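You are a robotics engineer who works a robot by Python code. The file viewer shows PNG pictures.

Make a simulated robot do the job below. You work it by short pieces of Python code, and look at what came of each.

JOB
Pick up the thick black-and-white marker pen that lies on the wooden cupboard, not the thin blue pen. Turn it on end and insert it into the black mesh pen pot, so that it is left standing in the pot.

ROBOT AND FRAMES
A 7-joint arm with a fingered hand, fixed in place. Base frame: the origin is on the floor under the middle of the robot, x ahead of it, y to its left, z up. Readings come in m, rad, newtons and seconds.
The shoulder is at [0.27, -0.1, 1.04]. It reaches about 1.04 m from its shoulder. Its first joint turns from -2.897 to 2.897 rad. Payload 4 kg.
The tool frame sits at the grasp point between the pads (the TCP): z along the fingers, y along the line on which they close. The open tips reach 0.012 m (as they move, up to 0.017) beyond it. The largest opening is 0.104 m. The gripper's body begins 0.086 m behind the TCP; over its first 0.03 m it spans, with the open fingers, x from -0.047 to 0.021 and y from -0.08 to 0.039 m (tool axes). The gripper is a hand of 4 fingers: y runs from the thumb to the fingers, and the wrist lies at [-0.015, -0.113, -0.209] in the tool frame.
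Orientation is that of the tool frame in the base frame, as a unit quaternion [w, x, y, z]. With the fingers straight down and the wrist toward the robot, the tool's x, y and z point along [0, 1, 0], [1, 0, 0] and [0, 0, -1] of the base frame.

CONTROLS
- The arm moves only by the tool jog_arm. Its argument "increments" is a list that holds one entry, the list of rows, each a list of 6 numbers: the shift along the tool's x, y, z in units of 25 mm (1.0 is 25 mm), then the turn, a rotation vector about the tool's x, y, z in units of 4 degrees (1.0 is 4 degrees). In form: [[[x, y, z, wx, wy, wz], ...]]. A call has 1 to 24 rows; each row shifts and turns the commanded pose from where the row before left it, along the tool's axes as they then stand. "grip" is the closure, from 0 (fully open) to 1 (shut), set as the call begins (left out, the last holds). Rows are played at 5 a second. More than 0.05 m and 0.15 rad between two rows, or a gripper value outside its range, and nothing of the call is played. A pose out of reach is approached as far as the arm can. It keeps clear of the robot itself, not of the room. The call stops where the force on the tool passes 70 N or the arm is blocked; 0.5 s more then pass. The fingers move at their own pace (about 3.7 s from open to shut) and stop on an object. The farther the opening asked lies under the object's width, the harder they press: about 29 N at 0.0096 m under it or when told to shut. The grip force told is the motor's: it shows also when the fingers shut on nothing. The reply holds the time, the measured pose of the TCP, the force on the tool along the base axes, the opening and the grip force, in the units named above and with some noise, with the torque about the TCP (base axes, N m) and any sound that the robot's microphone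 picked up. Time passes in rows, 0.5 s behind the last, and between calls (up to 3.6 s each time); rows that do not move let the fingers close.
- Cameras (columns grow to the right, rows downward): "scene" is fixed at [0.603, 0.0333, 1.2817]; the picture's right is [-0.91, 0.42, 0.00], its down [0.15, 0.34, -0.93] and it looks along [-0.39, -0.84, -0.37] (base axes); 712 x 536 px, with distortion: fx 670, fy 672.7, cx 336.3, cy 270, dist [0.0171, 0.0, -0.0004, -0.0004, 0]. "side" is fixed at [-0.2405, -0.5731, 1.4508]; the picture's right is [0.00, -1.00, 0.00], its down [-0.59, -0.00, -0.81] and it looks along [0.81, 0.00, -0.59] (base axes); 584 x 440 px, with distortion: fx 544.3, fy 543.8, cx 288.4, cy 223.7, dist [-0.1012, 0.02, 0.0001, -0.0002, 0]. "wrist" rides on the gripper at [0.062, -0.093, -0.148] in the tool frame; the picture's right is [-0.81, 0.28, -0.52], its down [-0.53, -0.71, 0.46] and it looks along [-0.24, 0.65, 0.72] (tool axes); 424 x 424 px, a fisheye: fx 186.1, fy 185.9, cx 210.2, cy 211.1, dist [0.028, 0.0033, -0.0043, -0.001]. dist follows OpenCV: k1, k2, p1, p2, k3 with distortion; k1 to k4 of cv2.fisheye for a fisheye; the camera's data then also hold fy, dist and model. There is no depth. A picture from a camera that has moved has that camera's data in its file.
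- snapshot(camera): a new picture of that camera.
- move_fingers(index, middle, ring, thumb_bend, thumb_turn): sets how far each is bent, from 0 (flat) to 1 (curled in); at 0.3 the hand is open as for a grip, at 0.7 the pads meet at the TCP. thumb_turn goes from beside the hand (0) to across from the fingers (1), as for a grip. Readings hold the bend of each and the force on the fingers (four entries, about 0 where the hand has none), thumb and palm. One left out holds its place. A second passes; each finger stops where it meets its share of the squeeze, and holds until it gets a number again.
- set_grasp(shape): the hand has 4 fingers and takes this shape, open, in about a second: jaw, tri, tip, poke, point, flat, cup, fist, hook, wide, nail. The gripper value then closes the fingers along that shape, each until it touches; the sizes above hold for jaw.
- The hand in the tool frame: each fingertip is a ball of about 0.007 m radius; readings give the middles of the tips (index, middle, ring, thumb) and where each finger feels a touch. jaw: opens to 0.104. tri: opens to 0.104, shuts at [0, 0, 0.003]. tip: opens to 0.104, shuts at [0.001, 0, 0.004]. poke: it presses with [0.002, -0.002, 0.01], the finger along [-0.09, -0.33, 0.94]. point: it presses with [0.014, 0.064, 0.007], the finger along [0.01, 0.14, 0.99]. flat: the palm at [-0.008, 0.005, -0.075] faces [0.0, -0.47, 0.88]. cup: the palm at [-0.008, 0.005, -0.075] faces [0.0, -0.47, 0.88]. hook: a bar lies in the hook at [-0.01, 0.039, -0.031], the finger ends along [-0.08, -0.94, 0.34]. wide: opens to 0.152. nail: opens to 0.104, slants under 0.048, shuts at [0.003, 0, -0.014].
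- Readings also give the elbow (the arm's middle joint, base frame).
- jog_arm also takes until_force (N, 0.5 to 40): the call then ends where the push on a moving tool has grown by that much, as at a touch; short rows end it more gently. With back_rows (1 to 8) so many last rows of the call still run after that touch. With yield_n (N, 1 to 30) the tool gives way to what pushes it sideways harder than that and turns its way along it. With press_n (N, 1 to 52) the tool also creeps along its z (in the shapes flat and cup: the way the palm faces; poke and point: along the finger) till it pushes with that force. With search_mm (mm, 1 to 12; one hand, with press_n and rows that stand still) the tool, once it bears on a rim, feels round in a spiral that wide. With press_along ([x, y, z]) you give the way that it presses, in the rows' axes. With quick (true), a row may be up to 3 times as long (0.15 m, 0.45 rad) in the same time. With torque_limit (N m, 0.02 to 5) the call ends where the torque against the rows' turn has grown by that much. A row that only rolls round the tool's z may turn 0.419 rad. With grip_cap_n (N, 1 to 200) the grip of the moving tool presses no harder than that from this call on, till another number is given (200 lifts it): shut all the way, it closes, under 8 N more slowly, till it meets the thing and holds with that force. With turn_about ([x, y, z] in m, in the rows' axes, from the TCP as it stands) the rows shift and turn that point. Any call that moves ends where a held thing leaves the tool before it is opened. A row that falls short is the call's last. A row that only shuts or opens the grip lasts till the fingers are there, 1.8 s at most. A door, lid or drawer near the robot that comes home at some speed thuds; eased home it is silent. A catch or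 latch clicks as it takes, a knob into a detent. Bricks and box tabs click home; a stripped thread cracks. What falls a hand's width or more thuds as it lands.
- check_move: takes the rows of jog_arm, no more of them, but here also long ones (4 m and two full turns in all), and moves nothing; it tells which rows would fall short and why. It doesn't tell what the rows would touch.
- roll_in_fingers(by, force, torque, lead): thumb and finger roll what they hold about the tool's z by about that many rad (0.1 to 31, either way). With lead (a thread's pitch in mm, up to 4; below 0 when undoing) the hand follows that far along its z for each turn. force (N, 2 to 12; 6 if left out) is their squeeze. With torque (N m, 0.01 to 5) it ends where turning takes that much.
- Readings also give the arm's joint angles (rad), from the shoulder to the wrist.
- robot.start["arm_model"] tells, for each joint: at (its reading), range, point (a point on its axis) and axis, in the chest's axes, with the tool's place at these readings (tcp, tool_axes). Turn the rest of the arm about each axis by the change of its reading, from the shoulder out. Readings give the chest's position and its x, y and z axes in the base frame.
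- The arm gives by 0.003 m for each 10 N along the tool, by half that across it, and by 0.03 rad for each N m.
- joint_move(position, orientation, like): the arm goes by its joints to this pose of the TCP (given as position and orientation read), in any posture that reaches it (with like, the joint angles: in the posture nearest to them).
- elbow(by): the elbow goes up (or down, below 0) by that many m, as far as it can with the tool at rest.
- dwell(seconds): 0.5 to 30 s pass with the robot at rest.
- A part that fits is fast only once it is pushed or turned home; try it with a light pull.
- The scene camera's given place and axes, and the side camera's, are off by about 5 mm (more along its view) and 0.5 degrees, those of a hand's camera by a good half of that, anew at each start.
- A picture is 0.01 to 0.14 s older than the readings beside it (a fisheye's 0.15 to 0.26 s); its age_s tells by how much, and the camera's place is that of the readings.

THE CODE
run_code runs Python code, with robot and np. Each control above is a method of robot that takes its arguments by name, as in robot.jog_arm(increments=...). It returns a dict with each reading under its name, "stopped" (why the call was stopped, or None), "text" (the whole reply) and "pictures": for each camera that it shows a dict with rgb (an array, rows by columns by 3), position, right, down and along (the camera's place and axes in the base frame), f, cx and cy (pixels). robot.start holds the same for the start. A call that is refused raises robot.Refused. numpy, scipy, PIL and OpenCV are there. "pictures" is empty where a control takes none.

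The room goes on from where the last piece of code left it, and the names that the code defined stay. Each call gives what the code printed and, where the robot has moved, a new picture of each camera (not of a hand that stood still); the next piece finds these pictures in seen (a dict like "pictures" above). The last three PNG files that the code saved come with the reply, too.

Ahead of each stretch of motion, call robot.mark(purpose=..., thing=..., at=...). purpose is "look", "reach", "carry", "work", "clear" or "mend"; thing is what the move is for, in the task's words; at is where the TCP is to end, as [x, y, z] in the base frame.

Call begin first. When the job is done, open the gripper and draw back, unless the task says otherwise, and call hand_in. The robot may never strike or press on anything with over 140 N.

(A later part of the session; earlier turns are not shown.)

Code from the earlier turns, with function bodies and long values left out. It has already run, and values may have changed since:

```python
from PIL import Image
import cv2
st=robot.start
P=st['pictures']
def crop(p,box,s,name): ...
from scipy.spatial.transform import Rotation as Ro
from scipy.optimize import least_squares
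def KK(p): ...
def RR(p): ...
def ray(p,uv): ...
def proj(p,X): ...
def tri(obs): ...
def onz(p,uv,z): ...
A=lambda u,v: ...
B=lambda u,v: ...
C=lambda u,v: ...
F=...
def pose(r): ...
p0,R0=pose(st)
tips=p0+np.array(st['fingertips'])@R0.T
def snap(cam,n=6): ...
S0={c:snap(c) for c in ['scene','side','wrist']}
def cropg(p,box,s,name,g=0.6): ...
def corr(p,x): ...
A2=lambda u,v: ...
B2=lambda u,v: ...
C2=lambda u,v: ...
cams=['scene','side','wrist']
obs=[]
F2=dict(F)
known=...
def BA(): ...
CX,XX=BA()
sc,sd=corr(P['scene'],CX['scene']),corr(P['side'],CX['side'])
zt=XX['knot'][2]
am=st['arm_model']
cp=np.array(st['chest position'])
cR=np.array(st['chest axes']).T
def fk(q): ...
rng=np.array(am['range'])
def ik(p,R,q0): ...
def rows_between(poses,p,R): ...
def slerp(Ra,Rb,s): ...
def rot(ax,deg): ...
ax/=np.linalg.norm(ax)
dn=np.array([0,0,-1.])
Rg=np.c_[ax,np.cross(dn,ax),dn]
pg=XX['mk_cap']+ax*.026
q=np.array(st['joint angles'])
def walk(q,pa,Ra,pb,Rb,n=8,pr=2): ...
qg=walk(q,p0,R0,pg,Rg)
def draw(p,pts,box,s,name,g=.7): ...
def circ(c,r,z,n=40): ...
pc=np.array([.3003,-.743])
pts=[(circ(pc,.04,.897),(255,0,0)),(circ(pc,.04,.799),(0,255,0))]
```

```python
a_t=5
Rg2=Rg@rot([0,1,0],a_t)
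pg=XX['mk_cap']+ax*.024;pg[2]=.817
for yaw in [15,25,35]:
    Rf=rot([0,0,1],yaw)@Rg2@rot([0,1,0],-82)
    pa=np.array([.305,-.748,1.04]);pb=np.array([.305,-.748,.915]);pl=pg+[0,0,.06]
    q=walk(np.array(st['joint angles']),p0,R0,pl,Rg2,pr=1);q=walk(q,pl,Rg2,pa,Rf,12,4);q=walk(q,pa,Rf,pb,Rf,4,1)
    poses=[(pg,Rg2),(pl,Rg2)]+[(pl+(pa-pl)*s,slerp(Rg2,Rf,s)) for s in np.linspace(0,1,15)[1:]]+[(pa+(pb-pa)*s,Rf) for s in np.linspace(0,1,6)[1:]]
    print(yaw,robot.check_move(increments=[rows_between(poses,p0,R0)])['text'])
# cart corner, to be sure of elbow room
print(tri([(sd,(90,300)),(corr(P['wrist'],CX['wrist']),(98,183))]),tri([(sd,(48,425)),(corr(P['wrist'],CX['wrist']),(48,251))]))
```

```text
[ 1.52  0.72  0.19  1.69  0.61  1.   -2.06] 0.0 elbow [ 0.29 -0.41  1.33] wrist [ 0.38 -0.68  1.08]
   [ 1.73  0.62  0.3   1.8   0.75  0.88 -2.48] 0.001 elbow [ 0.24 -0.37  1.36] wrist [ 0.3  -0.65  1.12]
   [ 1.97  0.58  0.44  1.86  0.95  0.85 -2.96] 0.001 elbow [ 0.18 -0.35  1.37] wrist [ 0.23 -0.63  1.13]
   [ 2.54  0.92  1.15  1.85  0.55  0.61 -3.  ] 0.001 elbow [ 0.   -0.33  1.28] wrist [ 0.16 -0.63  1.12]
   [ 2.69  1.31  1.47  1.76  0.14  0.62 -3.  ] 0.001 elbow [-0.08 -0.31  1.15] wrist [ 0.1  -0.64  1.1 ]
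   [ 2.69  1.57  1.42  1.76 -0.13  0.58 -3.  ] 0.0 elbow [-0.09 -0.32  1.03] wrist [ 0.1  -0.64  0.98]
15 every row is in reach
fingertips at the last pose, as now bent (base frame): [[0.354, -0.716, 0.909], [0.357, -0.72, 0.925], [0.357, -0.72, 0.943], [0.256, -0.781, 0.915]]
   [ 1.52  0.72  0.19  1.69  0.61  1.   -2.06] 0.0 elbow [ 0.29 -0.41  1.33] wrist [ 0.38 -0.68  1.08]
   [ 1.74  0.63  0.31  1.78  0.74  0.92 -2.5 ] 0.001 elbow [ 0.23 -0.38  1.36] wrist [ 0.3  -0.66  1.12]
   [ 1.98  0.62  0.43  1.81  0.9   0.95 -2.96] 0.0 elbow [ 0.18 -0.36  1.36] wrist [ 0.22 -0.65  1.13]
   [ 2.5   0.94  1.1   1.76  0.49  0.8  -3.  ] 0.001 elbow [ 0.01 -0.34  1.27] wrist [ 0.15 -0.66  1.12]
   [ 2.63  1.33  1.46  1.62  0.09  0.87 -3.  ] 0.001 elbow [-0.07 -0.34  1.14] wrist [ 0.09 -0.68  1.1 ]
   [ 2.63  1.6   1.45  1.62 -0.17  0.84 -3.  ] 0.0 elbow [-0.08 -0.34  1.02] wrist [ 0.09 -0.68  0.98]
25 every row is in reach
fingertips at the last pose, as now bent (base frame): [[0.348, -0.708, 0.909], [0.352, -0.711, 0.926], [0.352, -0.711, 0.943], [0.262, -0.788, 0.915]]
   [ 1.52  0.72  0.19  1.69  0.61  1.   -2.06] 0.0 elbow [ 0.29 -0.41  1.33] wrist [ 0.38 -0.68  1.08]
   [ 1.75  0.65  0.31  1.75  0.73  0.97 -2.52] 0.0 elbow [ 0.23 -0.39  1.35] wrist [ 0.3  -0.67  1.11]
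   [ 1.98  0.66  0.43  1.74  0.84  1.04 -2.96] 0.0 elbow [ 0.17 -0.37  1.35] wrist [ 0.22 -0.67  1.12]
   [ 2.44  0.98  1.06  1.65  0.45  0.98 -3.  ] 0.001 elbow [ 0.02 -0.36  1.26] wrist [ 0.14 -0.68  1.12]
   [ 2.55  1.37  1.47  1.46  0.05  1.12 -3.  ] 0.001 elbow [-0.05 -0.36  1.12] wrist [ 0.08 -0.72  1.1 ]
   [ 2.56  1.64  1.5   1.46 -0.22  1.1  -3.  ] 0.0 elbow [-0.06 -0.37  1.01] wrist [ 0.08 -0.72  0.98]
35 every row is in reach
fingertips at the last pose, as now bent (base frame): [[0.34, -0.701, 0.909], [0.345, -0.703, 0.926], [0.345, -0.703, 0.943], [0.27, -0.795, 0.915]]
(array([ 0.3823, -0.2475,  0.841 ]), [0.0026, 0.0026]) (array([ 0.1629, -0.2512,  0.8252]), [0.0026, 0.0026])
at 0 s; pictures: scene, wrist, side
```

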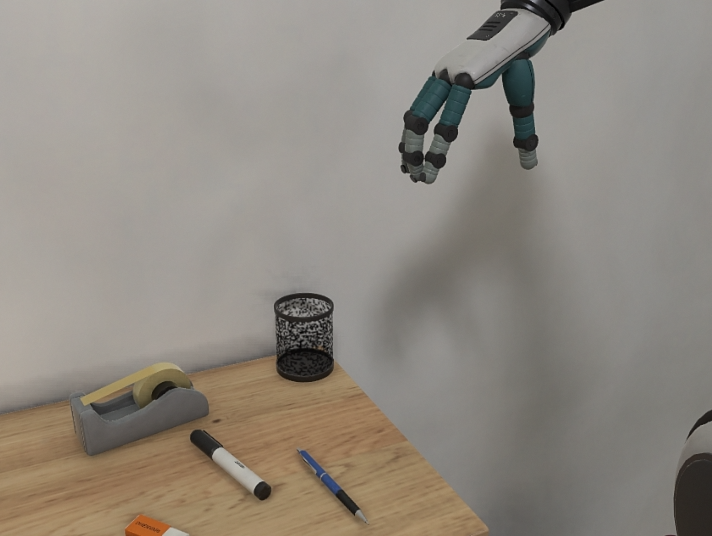

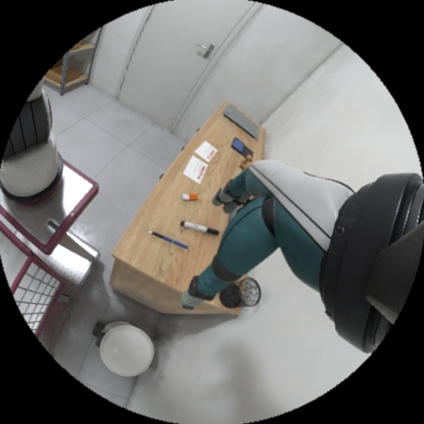

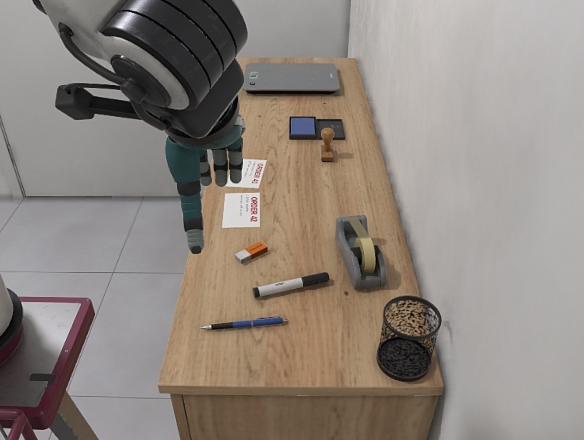

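```python
def ease(n):
    t=np.arange(1,n+1)/n;return t*t*(3-2*t)
def bez(pts,s):
    pts=[np.array(p,float) for p in pts]
    while len(pts)>1: pts=[a+(b-a)*s for a,b in zip(pts,pts[1:])]
    return pts[0]
def play(poses,**k):
    global cmd,last
    rows=rows_between(poses,*cmd)
    last=robot.jog_arm(increments=[rows],**k)
    cmd=poses[-1] if not last['stopped'] else pose(last)
    print(last['text']);return last
ppre=pg.copy();ppre[2]=.852
poses=[(bez([p0,ppre+[0,0,.12],ppre],s),slerp(R0,Rg2,min(1,s*1.15))) for s in ease(18)]
print(np.abs(np.linalg.norm(np.array(rows_between(poses,p0,R0))[:,:3],axis=1)).max()*.025)
robot.mark(purpose='reach',thing='thick black-and-white marker pen',at=[float(v) for v in pg])
r=robot.set_grasp(shape='tri');print(r['text'])
cmd=(p0,R0)
r=play(poses,grip=0.65)
```

```text
0.03860105555135617
t: 0.9
position: [0.2193, -0.4834, 1.1357]
orientation: [0.0, 0.707, 0.707, 0.0]
ft_force: [-0.6, 0.4, 0.1]
moment: [0.0, 0.01, -0.03]
width: 0.1017
grip_force: 0.1
shape: tri
bend: [0.31, 0.3, 0.92, 0.3, 0.97]
finger forces: [0.1, 0.0, 0.0, 0.1, 0.0, 0.1]
fingertips: [[0.0098, 0.0578, 0.0035], [-0.0091, 0.0589, 0.004], [-0.0261, -0.0082, -0.0498], [0.0001, -0.0596, 0.0021]]
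joint angles: [1.948, 0.068, -0.017, 1.915, 0.593, 1.463, -2.124]
elbow: [0.2425, -0.1638, 1.4591]
chest position: [0.2714, -0.0013, 1.0395]
chest axes: [[1.0, 0.0, -0.0011], [0.0, 1.0, 0.0015], [0.0011, -0.0015, 1.0]]
t: 5.6
position: [0.4711, -0.6133, 0.8523]
orientation: [-0.035, 0.587, 0.808, 0.024]
ft_force: [0.5, 0.6, 0.5]
moment: [0.04, 0.01, 0.01]
width: 0.0377
grip_force: 0.1
shape: tri
bend: [0.56, 0.56, 0.95, 0.55, 1.0]
finger forces: [0.0, 0.0, 0.0, 0.1, 0.0, 0.0]
fingertips: [[0.009, 0.0244, 0.0043], [-0.0093, 0.026, 0.0043], [-0.0245, -0.0079, -0.0547], [0.001, -0.0268, 0.0029]]
joint angles: [1.546, 0.75, 0.215, 1.712, 0.607, 0.953, -2.087]
elbow: [0.2855, -0.417, 1.3246]
joints allow a turn about the tool's z of: [6.283, -2.269]
chest position: [0.2714, -0.0024, 1.0386]
chest axes: [[1.0, 0.0, -0.0013], [0.0, 1.0, 0.0023], [0.0013, -0.0023, 1.0]]
at 6 s; pictures: scene, wrist, side
```

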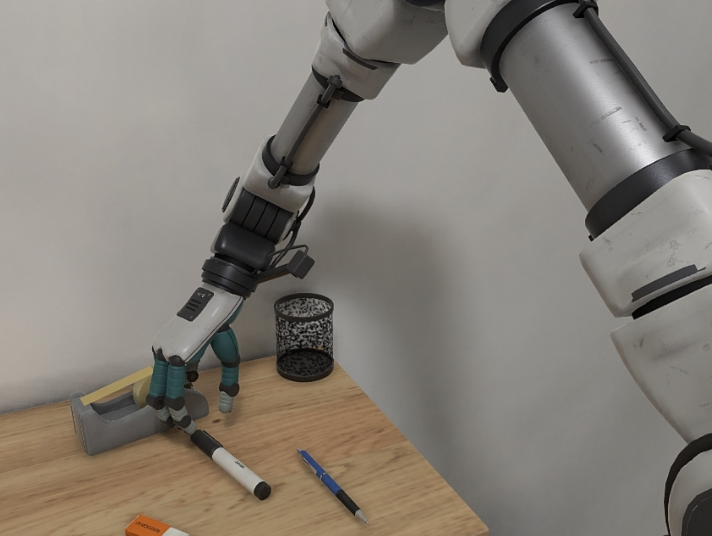

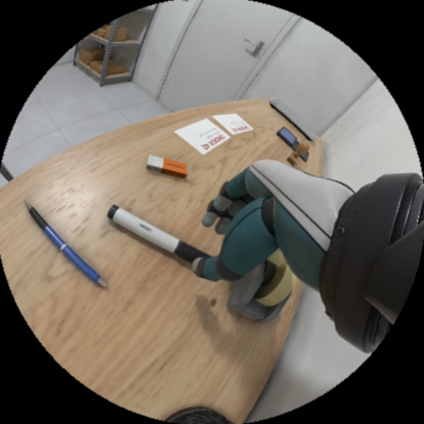

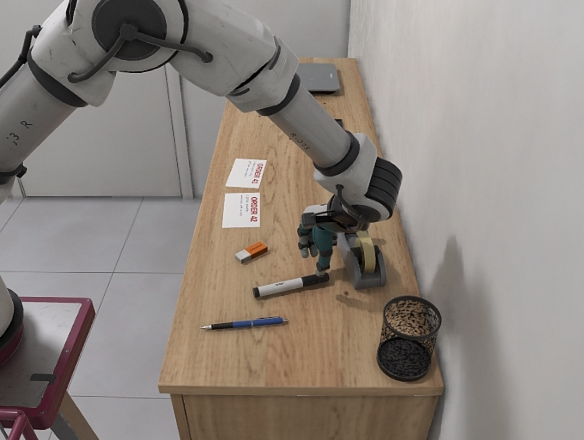

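```python
S1={c:snap(c) for c in cams}
p1,R1=pose(last);tips1=p1+np.array(last['fingertips'])@R1.T
print(cmd[0],p1,tips1,S1['wrist']['position'])
pts=[(tips1[[0,1,3]],(255,0,0)),(np.array(list(XX.values())),(0,255,0))]
draw(corr(S1['scene'],CX['scene']),pts,(140,370,290,510),7,'a.png')
draw(corr(S1['side'],CX['side']),pts,(245,220,360,310),9,'b.png')
draw(corr(S1['wrist'],CX['wrist']),pts,(10,180,250,320),5,'c.png')
```

```text
[ 0.474  -0.6148  0.852 ] [ 0.4711 -0.6133  0.8523] [[ 0.4914 -0.5969  0.8487]
 [ 0.4986 -0.6137  0.8472]
 [ 0.4727 -0.6433  0.9047]
 [ 0.4452 -0.6204  0.8496]] [ 0.369  -0.5951  1.0065]
at 6 s; pictures: a.png, b.png, c.png
```

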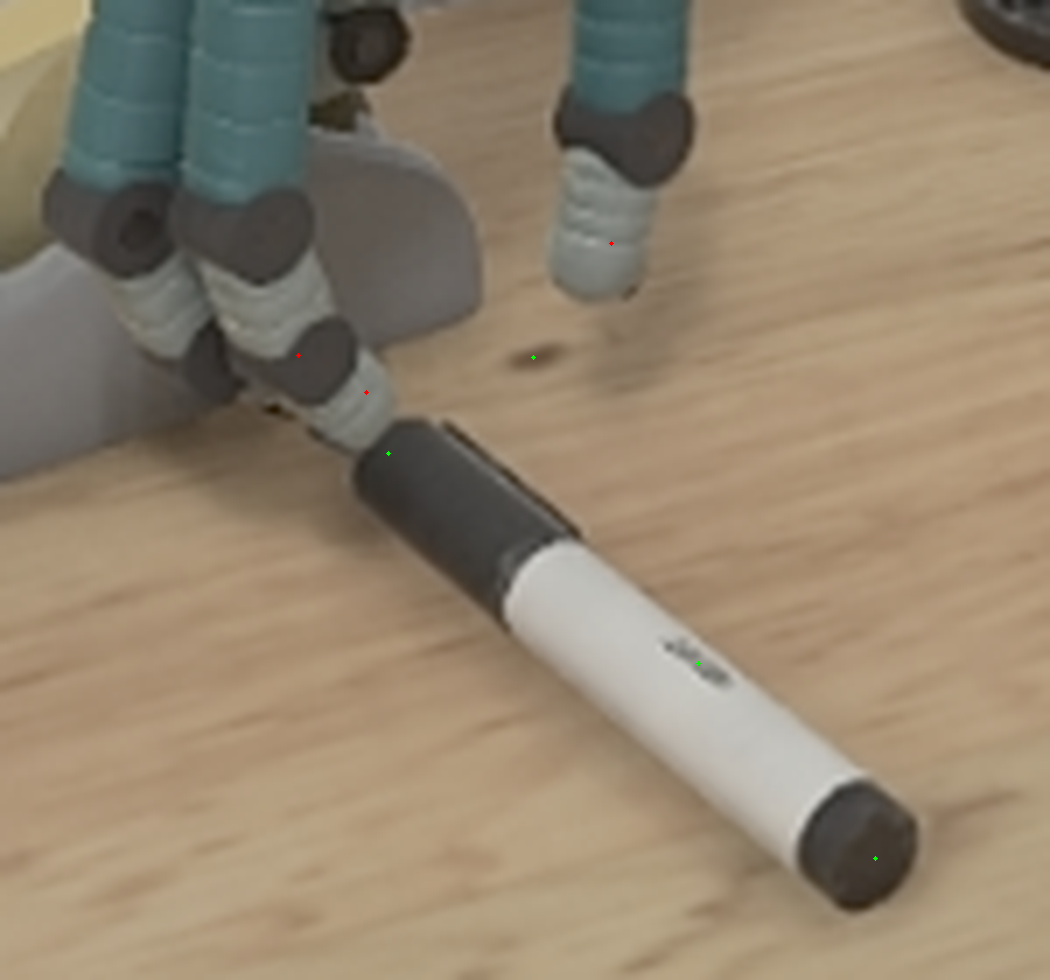

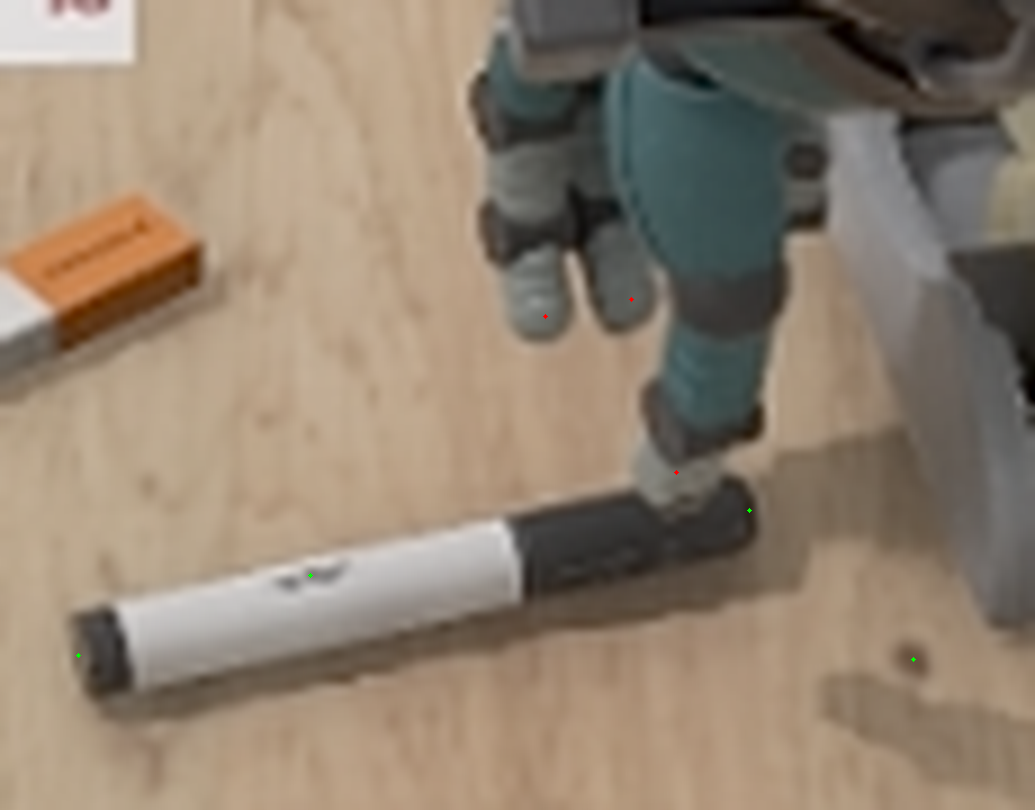

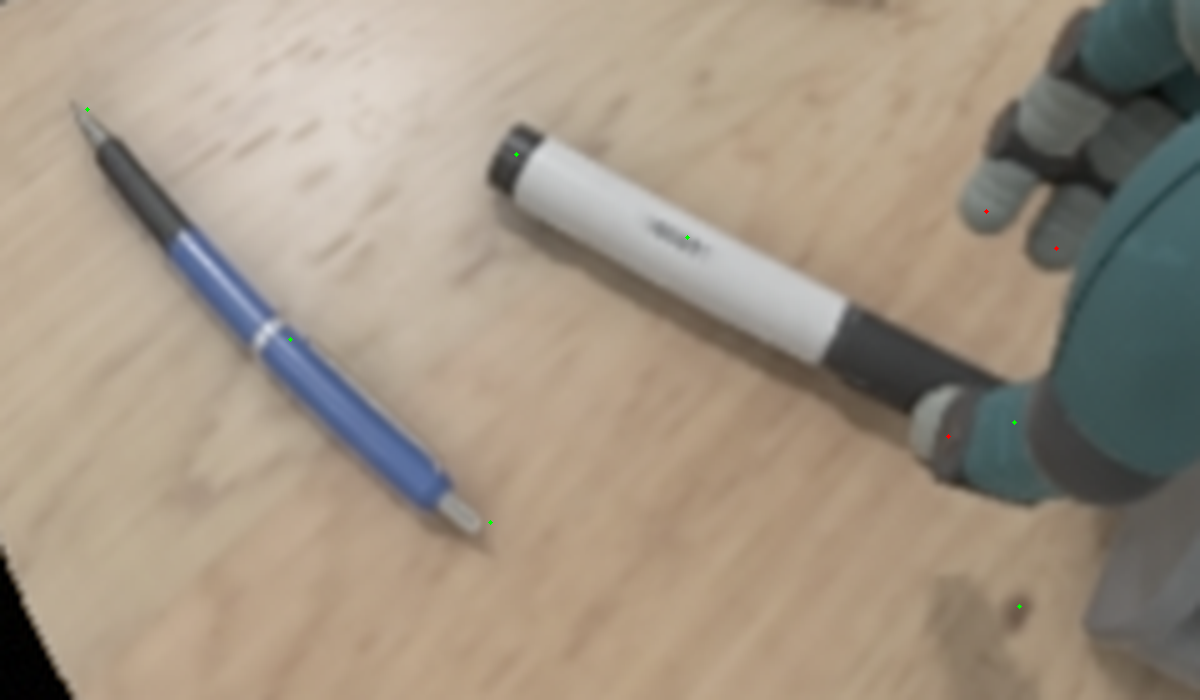

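```python
r=robot.snapshot(camera='side');print(r['text'])
A3=lambda u,v:(140+u/7-.5,370+v/7-.5)
B3=lambda u,v:(245+u/9-.5,220+v/9-.5)
C3=lambda u,v:(10+u/5-.5,180+v/5-.5)
w=S1['wrist']
obs+=[('tip','wrist',w,C3(71,99),1),('ring','wrist',w,C3(266,336),1.5),('button','wrist',w,C3(481,530),.8),('text','wrist',w,C3(679,238),.6),('knot','wrist',w,C3(1017,610),.6),('mk_end','wrist',w,C3(507,155),1)]
known+=[(tips1[0],'scene',P['scene'],A3(357,408),.8),(tips1[3],'scene',P['scene'],A3(597,257),.7),
(tips1[0],'side',P['side'],B3(538,309),.6),(tips1[1],'side',P['side'],B3(621,298),.6),(tips1[3],'side',P['side'],B3(676,470),1),
(tips1[0],'wrist',w,C3(987,208),.7),(tips1[1],'wrist',w,C3(1055,242),.7),(tips1[3],'wrist',w,C3(950,432),1.5)]
CX,XX=BA()
print(Ro.from_matrix(Rg2.T@R1).as_rotvec())
```

```text
taken
{'scene': array([-0.0008,  0.0013,  0.0039, -0.0006, -0.0024, -0.0003]), 'side': array([-0.0017, -0.0023,  0.0048, -0.002 ,  0.0006, -0.0009]), 'wrist': array([-0.0011,  0.0042,  0.0011, -0.0051,  0.0026,  0.0039])} [-0.2  0.3  0.5 -0.1 -0.3 -0.  -0.4 -0.6  0.6 -0.3  0.1 -0.1 -0.4  1.7  0.3 -1.   0.5  0.8 -0.1  0.2 -0.5 -0.4 -0.4 -0.7  0.1  0.7 -2.4 -2.  -0.1
  0.2 -0.3 -0.3  1.   1.4  1.2  0.4  0.6 -0.9  0.3 -0.6  0.1  0.1 -0.3  0.2  1.2  0.2 -0.4 -0.3 -0.5  0.2 -0.4  0.9 -0.2 -0.  -0.2  0.   0.1  0.4
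 -0.3 -0.2 -0.1 -0.  -0.5  0.5  0.1  0.1 -0.1 -0.   0.   0.1  0.6  0.9  1.2  0.3 -0.2 -0.3  0.2 -0.   0.1  0.6  0.  -0.2 -0.8  0.5  0.8  0.1 -0.2
  0.2 -0.2 -0.8  0.   0.4  0.1 -0.2  0.1 -0.   0.  -0.6 -0.9 -0.6 -0.9 -0.2  0.4 -0.3  0.4  1.   1.  -0.1 -0.4  0.1 -0.3 -0.3  0.4  0.7 -0.4  0.3]
button [ 0.3782 -0.5686  0.8051] [0.0007 0.0007 0.0009]
knot [ 0.4468 -0.6677  0.8009] [0.0007 0.0008 0.0011]
mk_cap [ 0.4789 -0.6381  0.8096] [0.0013 0.0018 0.0018]
mk_end [ 0.4372 -0.5097  0.8095] [0.0007 0.0008 0.0009]
potbot [ 0.2985 -0.7439  0.8027] [0.0015 0.0019 0.0021]
pottop [ 0.2988 -0.7425  0.8968] [0.0015 0.0018 0.0018]
ring [ 0.3702 -0.511   0.807 ] [0.0007 0.0008 0.0009]
text [ 0.4506 -0.5531  0.818 ] [0.0006 0.0006 0.0008]
tip [ 0.3584 -0.4291  0.806 ] [0.0008 0.0008 0.001 ]
[ 0.0023 -0.0024  0.0007]
at 6 s; pictures: none, as the robot has not moved
```

```python
ax=XX['mk_end']-XX['mk_cap'];ax[2]=0;L=np.linalg.norm(ax);ax/=L
pg=XX['mk_cap']+ax*.0225;pg[2]=.8132
robot.mark(purpose='reach',thing='thick black-and-white marker pen',at=[float(v) for v in pg])
cmd=(p1,Rg2)
poses=[(bez([p1,pg+[0,0,.02],pg],s),Rg2) for s in [.12,.25,.38,.51,.64,.76,.86,.93,.975,1]]
r=play(poses,until_force=3)
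print(pg,L)
```

```text
t: 7.9
position: [0.4738, -0.6165, 0.8142]
orientation: [-0.036, 0.587, 0.808, 0.025]
ft_force: [0.2, 1.0, 0.2]
moment: [-0.03, 0.0, -0.01]
width: 0.0377
grip_force: 0.1
shape: tri
bend: [0.56, 0.56, 0.95, 0.55, 1.0]
finger forces: [0.0, 0.1, 0.1, 0.0, 0.0, 0.0]
fingertips: [[0.009, 0.0244, 0.0043], [-0.0093, 0.026, 0.0043], [-0.0245, -0.0079, -0.0547], [0.001, -0.0268, 0.0029]]
joint angles: [1.545, 0.822, 0.218, 1.696, 0.613, 0.902, -2.119]
elbow: [0.2888, -0.4386, 1.3005]
joints allow a turn about the tool's z of: [1.047, -2.269]
chest position: [0.2714, -0.0025, 1.0385]
chest axes: [[1.0, 0.0, -0.0013], [0.0, 1.0, 0.0024], [0.0013, -0.0024, 1.0]]
[ 0.4719 -0.6167  0.8132] 0.13502650658674342
at 8 s; pictures: scene, wrist, side
```

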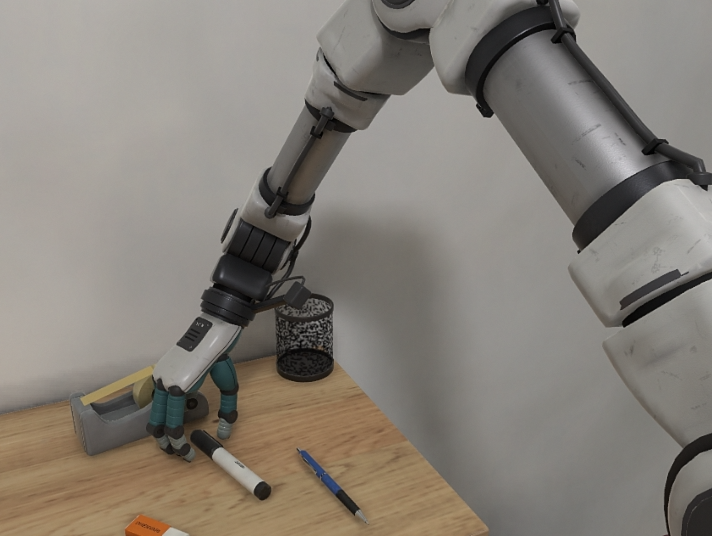

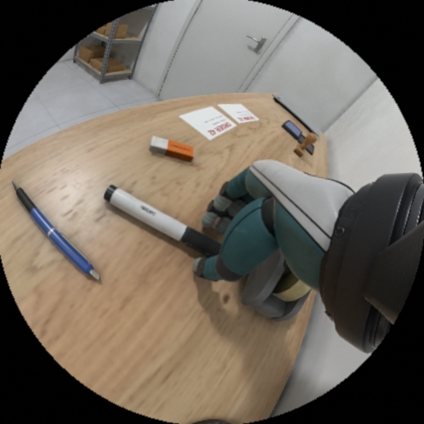

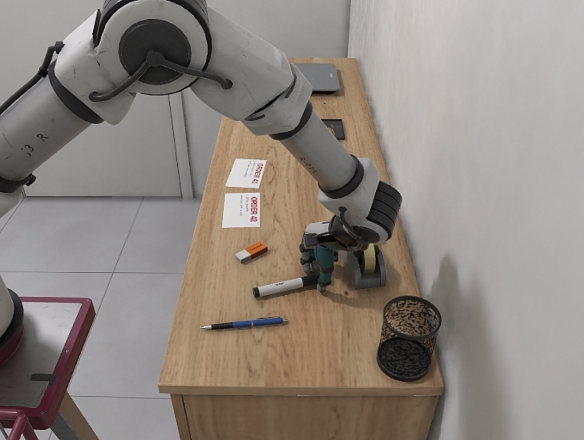

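```python
rows=[[0,-.03,.025,0,0,0]]+[[0]*6]*6
last=robot.jog_arm(increments=[rows],grip=1.0,grip_cap_n=14);print(last['text'])
S2={c:snap(c,3) for c in cams}
cropg(S2['scene'],(140,390,290,510),7,'a.png');cropg(S2['wrist'],(90,160,270,300),6,'b.png')
```

```text
t: 9.8
position: [0.4738, -0.6179, 0.814]
orientation: [-0.035, 0.587, 0.808, 0.025]
ft_force: [0.7, -0.3, 1.6]
mean force: [0.05, -0.04, 0.21]
moment: [0.0, 0.0, 0.0]
width: 0.0146
grip_force: 14.1
shape: tri
bend: [0.65, 0.65, 0.99, 0.63, 1.0]
finger forces: [7.1, 5.9, 0.0, 0.1, 12.8, 0.1]
fingertips: [[0.008, 0.0133, 0.0038], [-0.0082, 0.0141, 0.0035], [-0.0251, -0.007, -0.0612], [0.0005, -0.0155, 0.0023]]
touch: [[0.0078, 0.009, 0.0042], [-0.0099, 0.009, 0.0048], -, [0.0004, -0.0106, 0.0028]]
joint angles: [1.546, 0.824, 0.218, 1.693, 0.611, 0.904, -2.121]
elbow: [0.2871, -0.438, 1.2996]
joints allow a turn about the tool's z of: [1.047, -2.269]
chest position: [0.2714, -0.0025, 1.0386]
chest axes: [[1.0, 0.0, -0.0013], [0.0, 1.0, 0.0024], [0.0013, -0.0024, 1.0]]
at 10 s; pictures: scene, wrist, side, a.png, b.png
```

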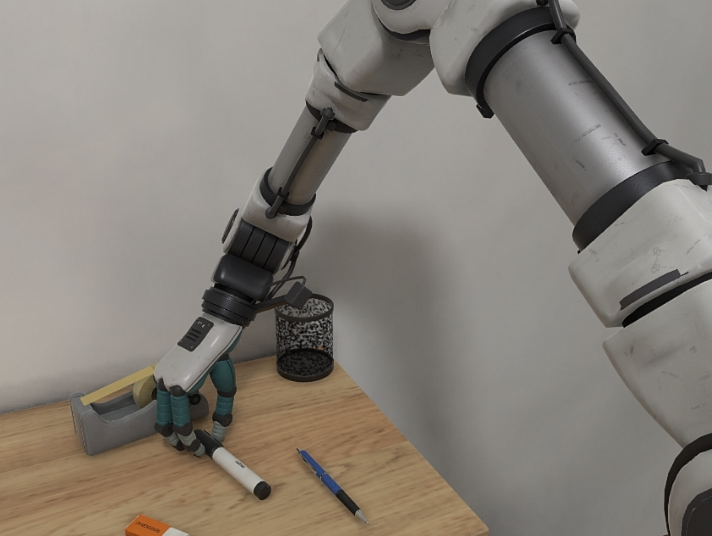

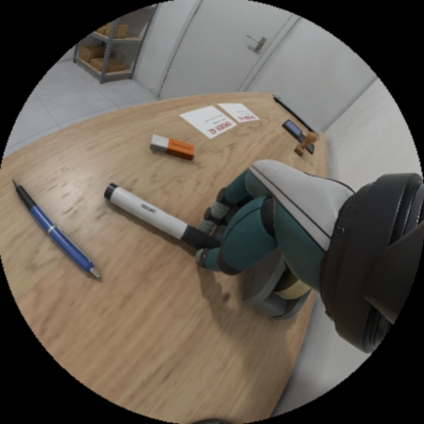

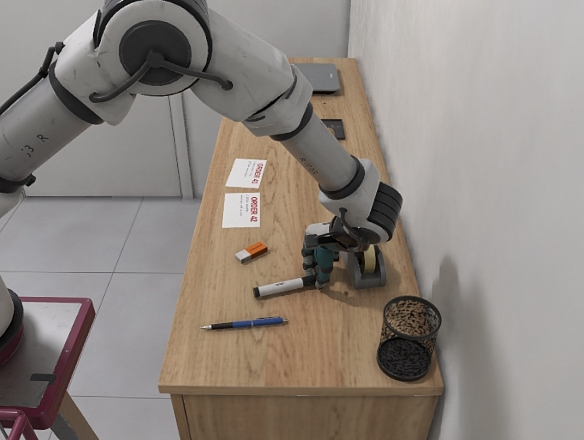

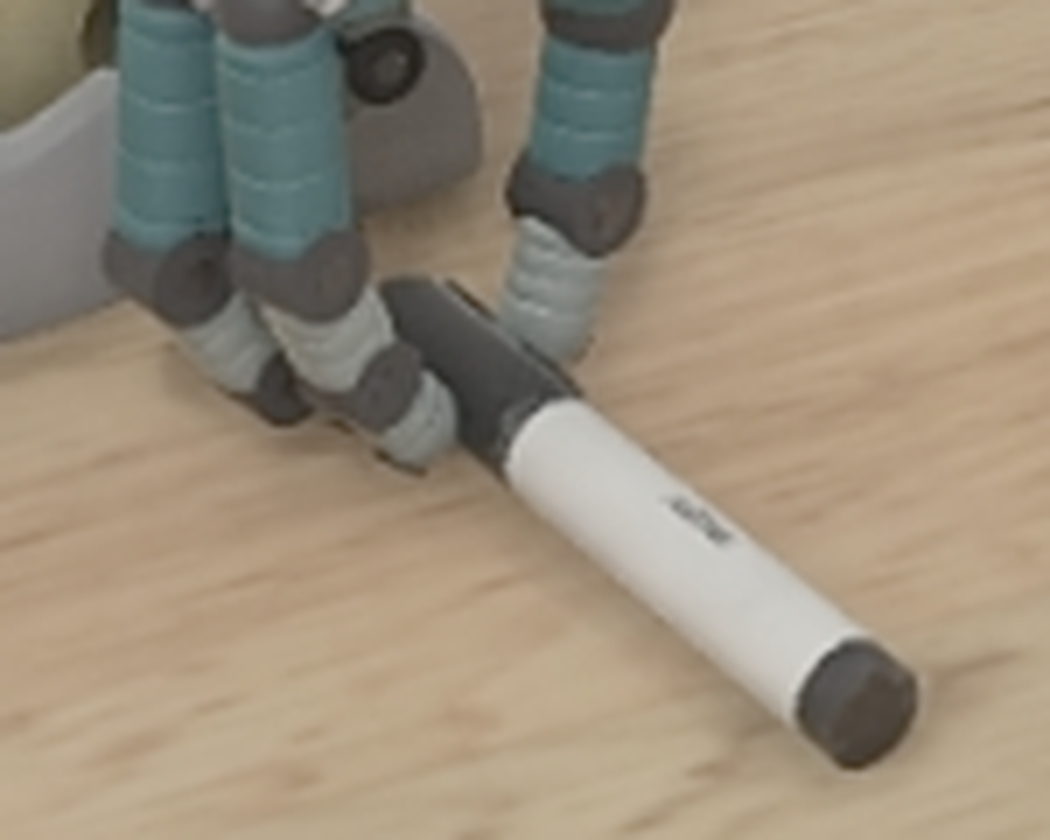

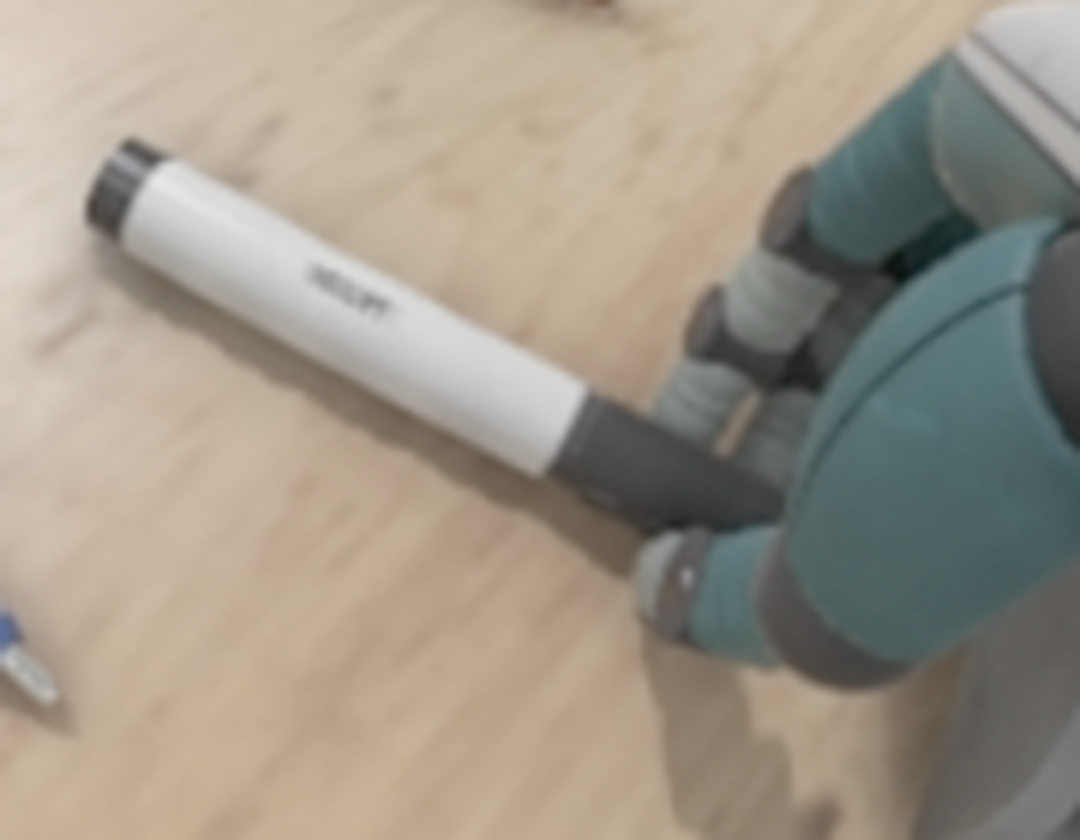

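```python
p2,R2=pose(last)
e_t=R2.T@(XX['mk_end']-p2);c_t=R2.T@(XX['mk_cap']-p2);print(e_t,c_t)
pc=np.array([.2985,-.743]);zr=.8985
Rf=rot([0,0,1],24)@Rg2@rot([0,1,0],-82)
pa=np.array([*pc,zr+.028])-Rf@e_t;print(pa)
n=24;ss=ease(n);t=np.arange(1,n+1)/n;u=np.clip((t-.17)/.83,0,1);u=u*u*(3-2*u)
poses=[(bez([p2,p2+[0,0,.16],pa+[.06,.045,.02],pa],s),slerp(Rg2,Rf,v)) for s,v in zip(ss,u)]
for p,R in poses[::2]:
    e=p+R@e_t;print(p,'end',e,round(np.linalg.norm(e[:2]-pc),3),'cam',p+R@[.062,-.093,-.148],'wrist',p+R@[-.015,-.113,-.209])
rows=np.array(rows_between(poses,p2,Rg2));print(np.linalg.norm(rows[:,:3],axis=1).max()*.025,np.radians(np.linalg.norm(rows[:,3:],axis=1).max()*4))
print(robot.check_move(increments=[rows.tolist()])['text'])
```

```text
[ 0.1134 -0.0014  0.0143] [-0.0211 -0.0014  0.0026]
[ 0.3073 -0.7507  1.0402]
[ 0.4738 -0.6179  0.8164] end [ 0.4371 -0.5097  0.8121] 0.271 cam [ 0.3702 -0.6002  0.9693] wrist [ 0.3766 -0.6844  1.0233]
[ 0.4732 -0.6184  0.8342] end [ 0.4365 -0.5102  0.8299] 0.271 cam [ 0.3697 -0.6007  0.9871] wrist [ 0.376  -0.6849  1.0411]
[ 0.47  -0.621  0.865] end [ 0.4331 -0.513   0.8596] 0.267 cam [ 0.3657 -0.6024  1.0172] wrist [ 0.372  -0.6862  1.072 ]
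[ 0.4616 -0.6279  0.903 ] end [ 0.4232 -0.5211  0.8893] 0.254 cam [ 0.3513 -0.6015  1.0498] wrist [ 0.357  -0.6814  1.1101]
[ 0.4467 -0.6401  0.9427] end [ 0.4062 -0.5372  0.9139] 0.232 cam [ 0.3257 -0.6009  1.0777] wrist [ 0.3293 -0.6729  1.1472]
[ 0.4254 -0.6574  0.979 ] end [ 0.3842 -0.5622  0.9309] 0.2 cam [ 0.2911 -0.604   1.0951] wrist [ 0.2908 -0.6643  1.1752]
[ 0.4    -0.678   1.0082] end [ 0.3603 -0.5953  0.9399] 0.16 cam [ 0.2519 -0.6129  1.099 ] wrist [ 0.2455 -0.6582  1.1882]
[ 0.3734 -0.6992  1.0283] end [ 0.3383 -0.633   0.942 ] 0.117 cam [ 0.2135 -0.6279  1.0896] wrist [ 0.199  -0.6564  1.1846]
[ 0.3489 -0.7186  1.0394] end [ 0.3207 -0.6708  0.9395] 0.076 cam [ 0.1806 -0.6472  1.0706] wrist [ 0.1571 -0.6593  1.1673]
[ 0.329  -0.7341  1.043 ] end [ 0.3086 -0.7038  0.9347] 0.041 cam [ 0.1561 -0.6672  1.0477] wrist [ 0.124  -0.6654  1.1427]
[ 0.3153 -0.7446  1.0422] end [ 0.3017 -0.7281  0.9299] 0.015 cam [ 0.1406 -0.6842  1.0272] wrist [ 0.1018 -0.6723  1.1189]
[ 0.3082 -0.75    1.0405] end [ 0.2988 -0.7413  0.9269] 0.002 cam [ 0.1332 -0.6941  1.0148] wrist [ 0.0907 -0.6769  1.104 ]
0.022762511870221807 0.11117037293819029
every row is in reach
fingertips at the last pose, as now bent (base frame): [[0.318, -0.743, 1.031], [0.321, -0.745, 1.047], [0.266, -0.715, 1.078], [0.297, -0.763, 1.039]]
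at 10 s; pictures: scene, wrist, side
```

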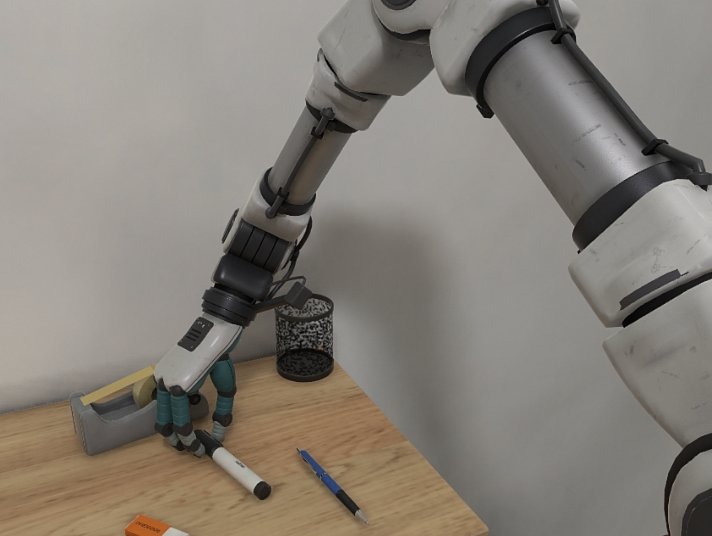

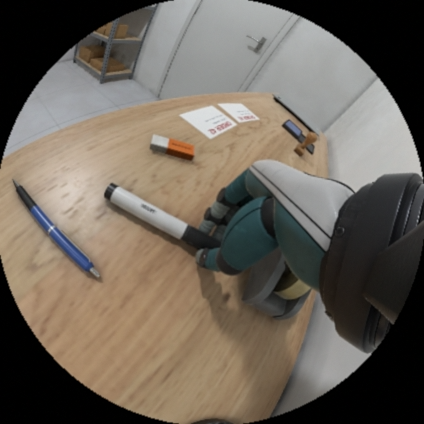

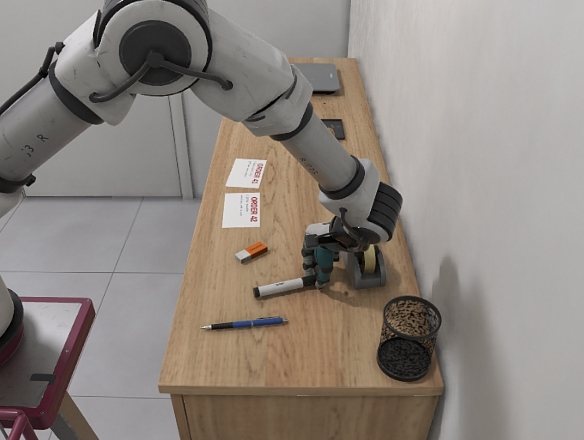

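```python
robot.mark(purpose='carry',thing='thick black-and-white marker pen',at=[float(v) for v in pa])
cmd=(p2,Rg2)
r=play(poses)
S3={c:snap(c,3) for c in cams}
p3,R3=pose(last)
def show(S,p,R):
    pts=[(np.array([p+R@e_t,p+R@c_t]),(255,0,0)),(circ(pc,.04,zr),(0,255,0))]
    draw(corr(S['scene'],CX['scene']),pts,(230,150,400,390),4,'a.png')
    draw(corr(S['side'],CX['side']),pts,(340,190,490,390),5,'b.png')
    draw(corr(S['wrist'],CX['wrist']),pts,(20,100,270,300),4,'c.png')
show(S3,p3,R3);print(p3+R3@e_t)
```

```text
t: 15.1
position: [0.306, -0.7514, 1.0404]
orientation: [0.568, 0.32, 0.714, -0.255]
ft_force: [-0.4, 0.6, -0.7]
moment: [-0.01, -0.03, 0.01]
width: 0.0153
grip_force: 14.1
shape: tri
bend: [0.65, 0.65, 1.0, 0.63, 1.0]
finger forces: [7.3, 6.4, 0.0, 0.0, 13.7, 0.1]
fingertips: [[0.0079, 0.0126, 0.004], [-0.0093, 0.0126, 0.0038], [-0.0251, -0.0042, -0.0658], [0.0015, -0.0165, 0.0028]]
touch: [[0.0097, 0.0086, 0.004], [-0.0089, 0.0086, 0.0033], -, [0.0013, -0.0113, 0.0032]]
joint angles: [2.639, 1.332, 1.47, 1.635, 0.091, 0.84, -2.997]
elbow: [-0.0713, -0.3357, 1.138]
joints allow a turn about the tool's z of: [1.047, -2.967]
chest position: [0.271, -0.0012, 1.0391]
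chest axes: [[1.0, 0.0, -0.0008], [0.0, 1.0, 0.0022], [0.0008, -0.0022, 1.0]]
[ 0.2972 -0.7438  0.9267]
at 15 s; pictures: scene, wrist, side, a.png, b.png, c.png
```

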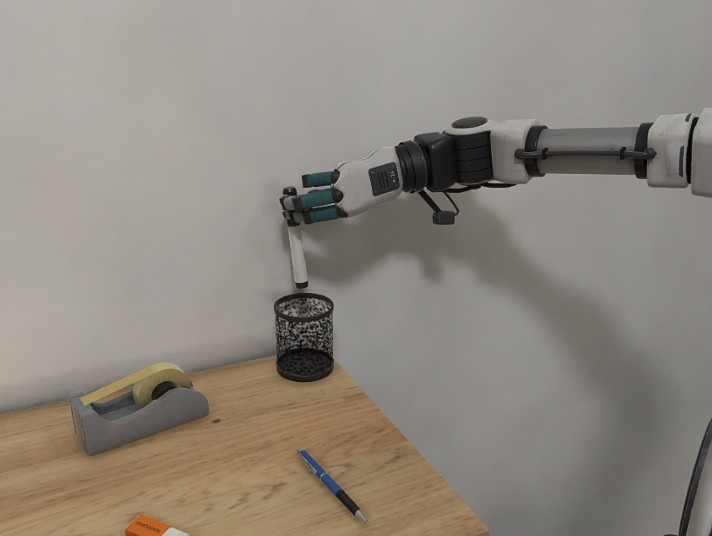

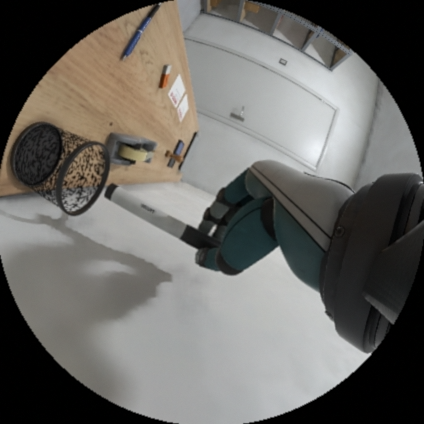

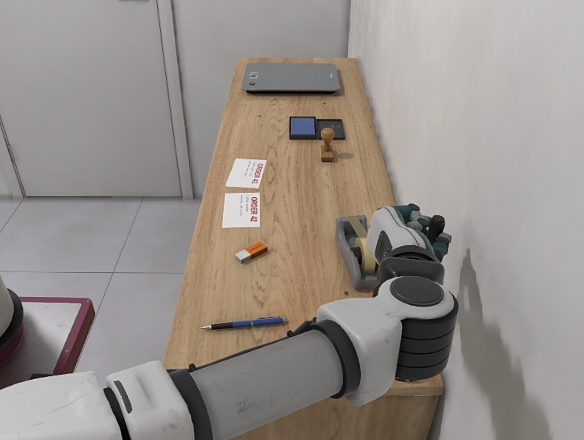

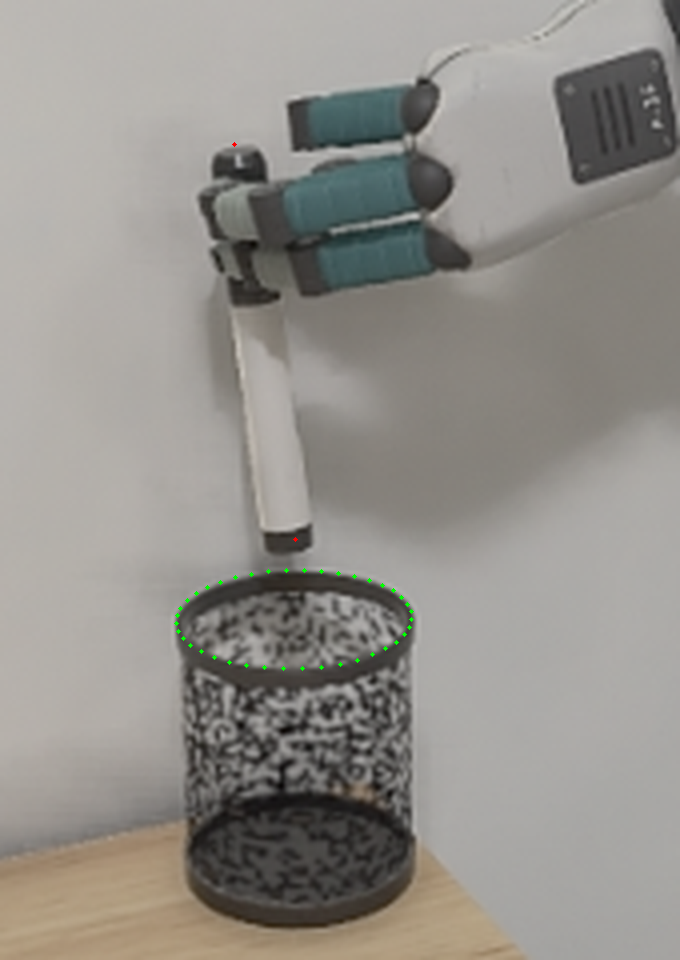

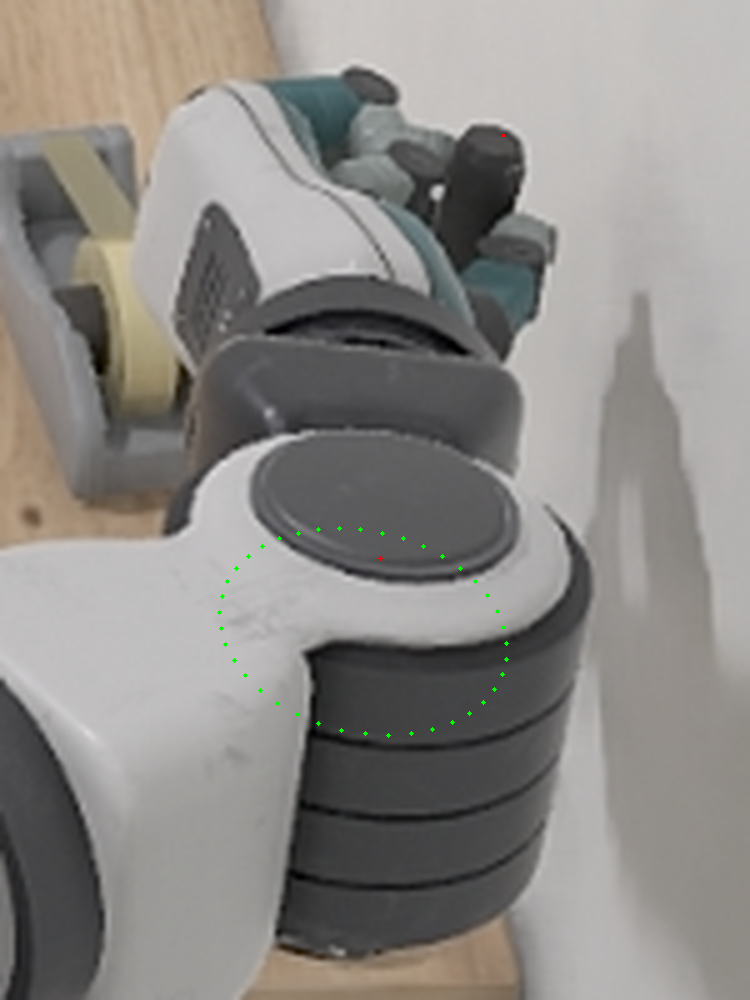

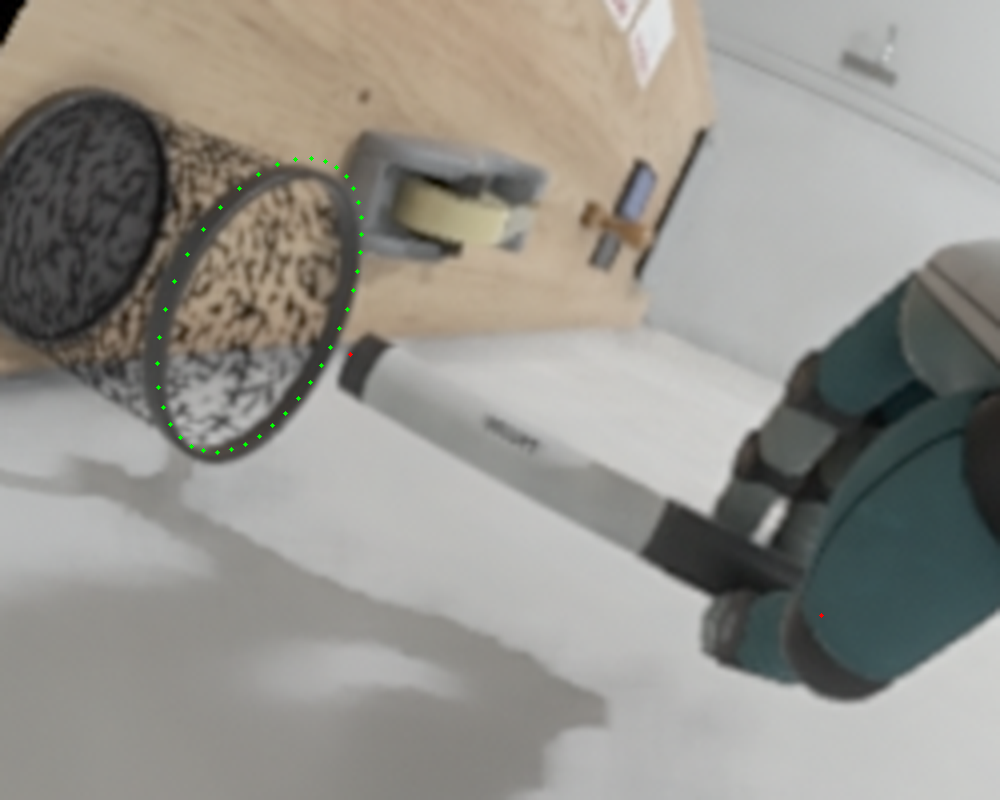

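```python
pb=p3+[0,.001,-.100];pe=p3+[0,.001,-.126]
poses=[(p3+(pb-p3)*s,Rf) for s in ease(9)]
poses2=[(pb+(pe-pb)*s,Rf) for s in [.16,.32,.46,.58,.66,.72,.78,.84,.90,.95,1]]
ck=robot.check_move(increments=[rows_between(poses+poses2,p3,Rf)])['text'];print(ck)
if ck.startswith('every row'):
    robot.mark(purpose='carry',thing='marker pen into the black mesh pen pot',at=[float(v) for v in pe])
    cmd=(p3,Rf);r=play(poses)
    if not r['stopped'] and np.linalg.norm(r['ft_force'])<2.5: r=play(poses2,until_force=1.8)
    S4={c:snap(c,3) for c in cams};p4,R4=pose(last);print(p4+R4@e_t)
    cropg(S4['scene'],(250,240,400,390),6,'a.png');cropg(S4['wrist'],(70,140,280,310),5,'b.png')
```

```text
every row is in reach
fingertips at the last pose, as now bent (base frame): [[0.318, -0.742, 0.904], [0.32, -0.745, 0.921], [0.265, -0.708, 0.953], [0.297, -0.762, 0.912]]
t: 17.3
position: [0.3047, -0.7493, 0.9399]
orientation: [0.568, 0.32, 0.714, -0.255]
ft_force: [-0.5, -0.4, -0.5]
moment: [0.02, 0.01, -0.05]
width: 0.0151
grip_force: 14.1
shape: tri
bend: [0.65, 0.65, 1.0, 0.63, 1.0]
finger forces: [7.0, 6.2, 0.0, 0.0, 13.4, 0.1]
fingertips: [[0.0079, 0.0126, 0.004], [-0.0093, 0.0126, 0.0038], [-0.0251, -0.0042, -0.0658], [0.0015, -0.0165, 0.0028]]
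touch: [[0.0093, 0.0096, 0.0038], [-0.0099, 0.0093, 0.0043], -, [0.0014, -0.011, 0.0033]]
joint angles: [2.646, 1.682, 1.6, 1.648, -0.386, 0.843, -2.793]
elbow: [-0.083, -0.334, 0.9939]
joints allow a turn about the tool's z of: [0.349, -2.793]
chest position: [0.271, -0.0012, 1.0391]
chest axes: [[1.0, 0.0, -0.0008], [0.0, 1.0, 0.0022], [0.0008, -0.0022, 1.0]]
t: 19.8
position: [0.3068, -0.7492, 0.9188]
orientation: [0.568, 0.32, 0.714, -0.255]
ft_force: [0.6, 0.4, 0.3]
moment: [-0.02, 0.02, -0.01]
width: 0.015
grip_force: 13.8
shape: tri
bend: [0.65, 0.66, 1.0, 0.63, 1.0]
finger forces: [6.9, 6.0, 0.0, 0.0, 13.0, 0.0]
fingertips: [[0.0079, 0.0126, 0.004], [-0.0093, 0.0126, 0.0038], [-0.0251, -0.0042, -0.0658], [0.0014, -0.0174, 0.0037]]
touch: [[0.0094, 0.0079, 0.0048], [-0.0092, 0.0087, 0.0036], -, [-0.0001, -0.012, 0.0032]]
joint angles: [2.646, 1.71, 1.58, 1.642, -0.4, 0.843, -2.815]
elbow: [-0.0803, -0.3353, 0.9804]
joints allow a turn about the tool's z of: [0.349, -2.793]
chest position: [0.271, -0.0012, 1.0391]
chest axes: [[1.0, 0.0, -0.0008], [0.0, 1.0, 0.0022], [0.0008, -0.0022, 1.0]]
stopped in row 10: the force on the tool changed by as much as was asked; the commanded pose now lies on the row's line, as far along as the tool got
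[ 0.298  -0.7416  0.8051]
at 20 s; pictures: scene, wrist, side, a.png, b.png
```

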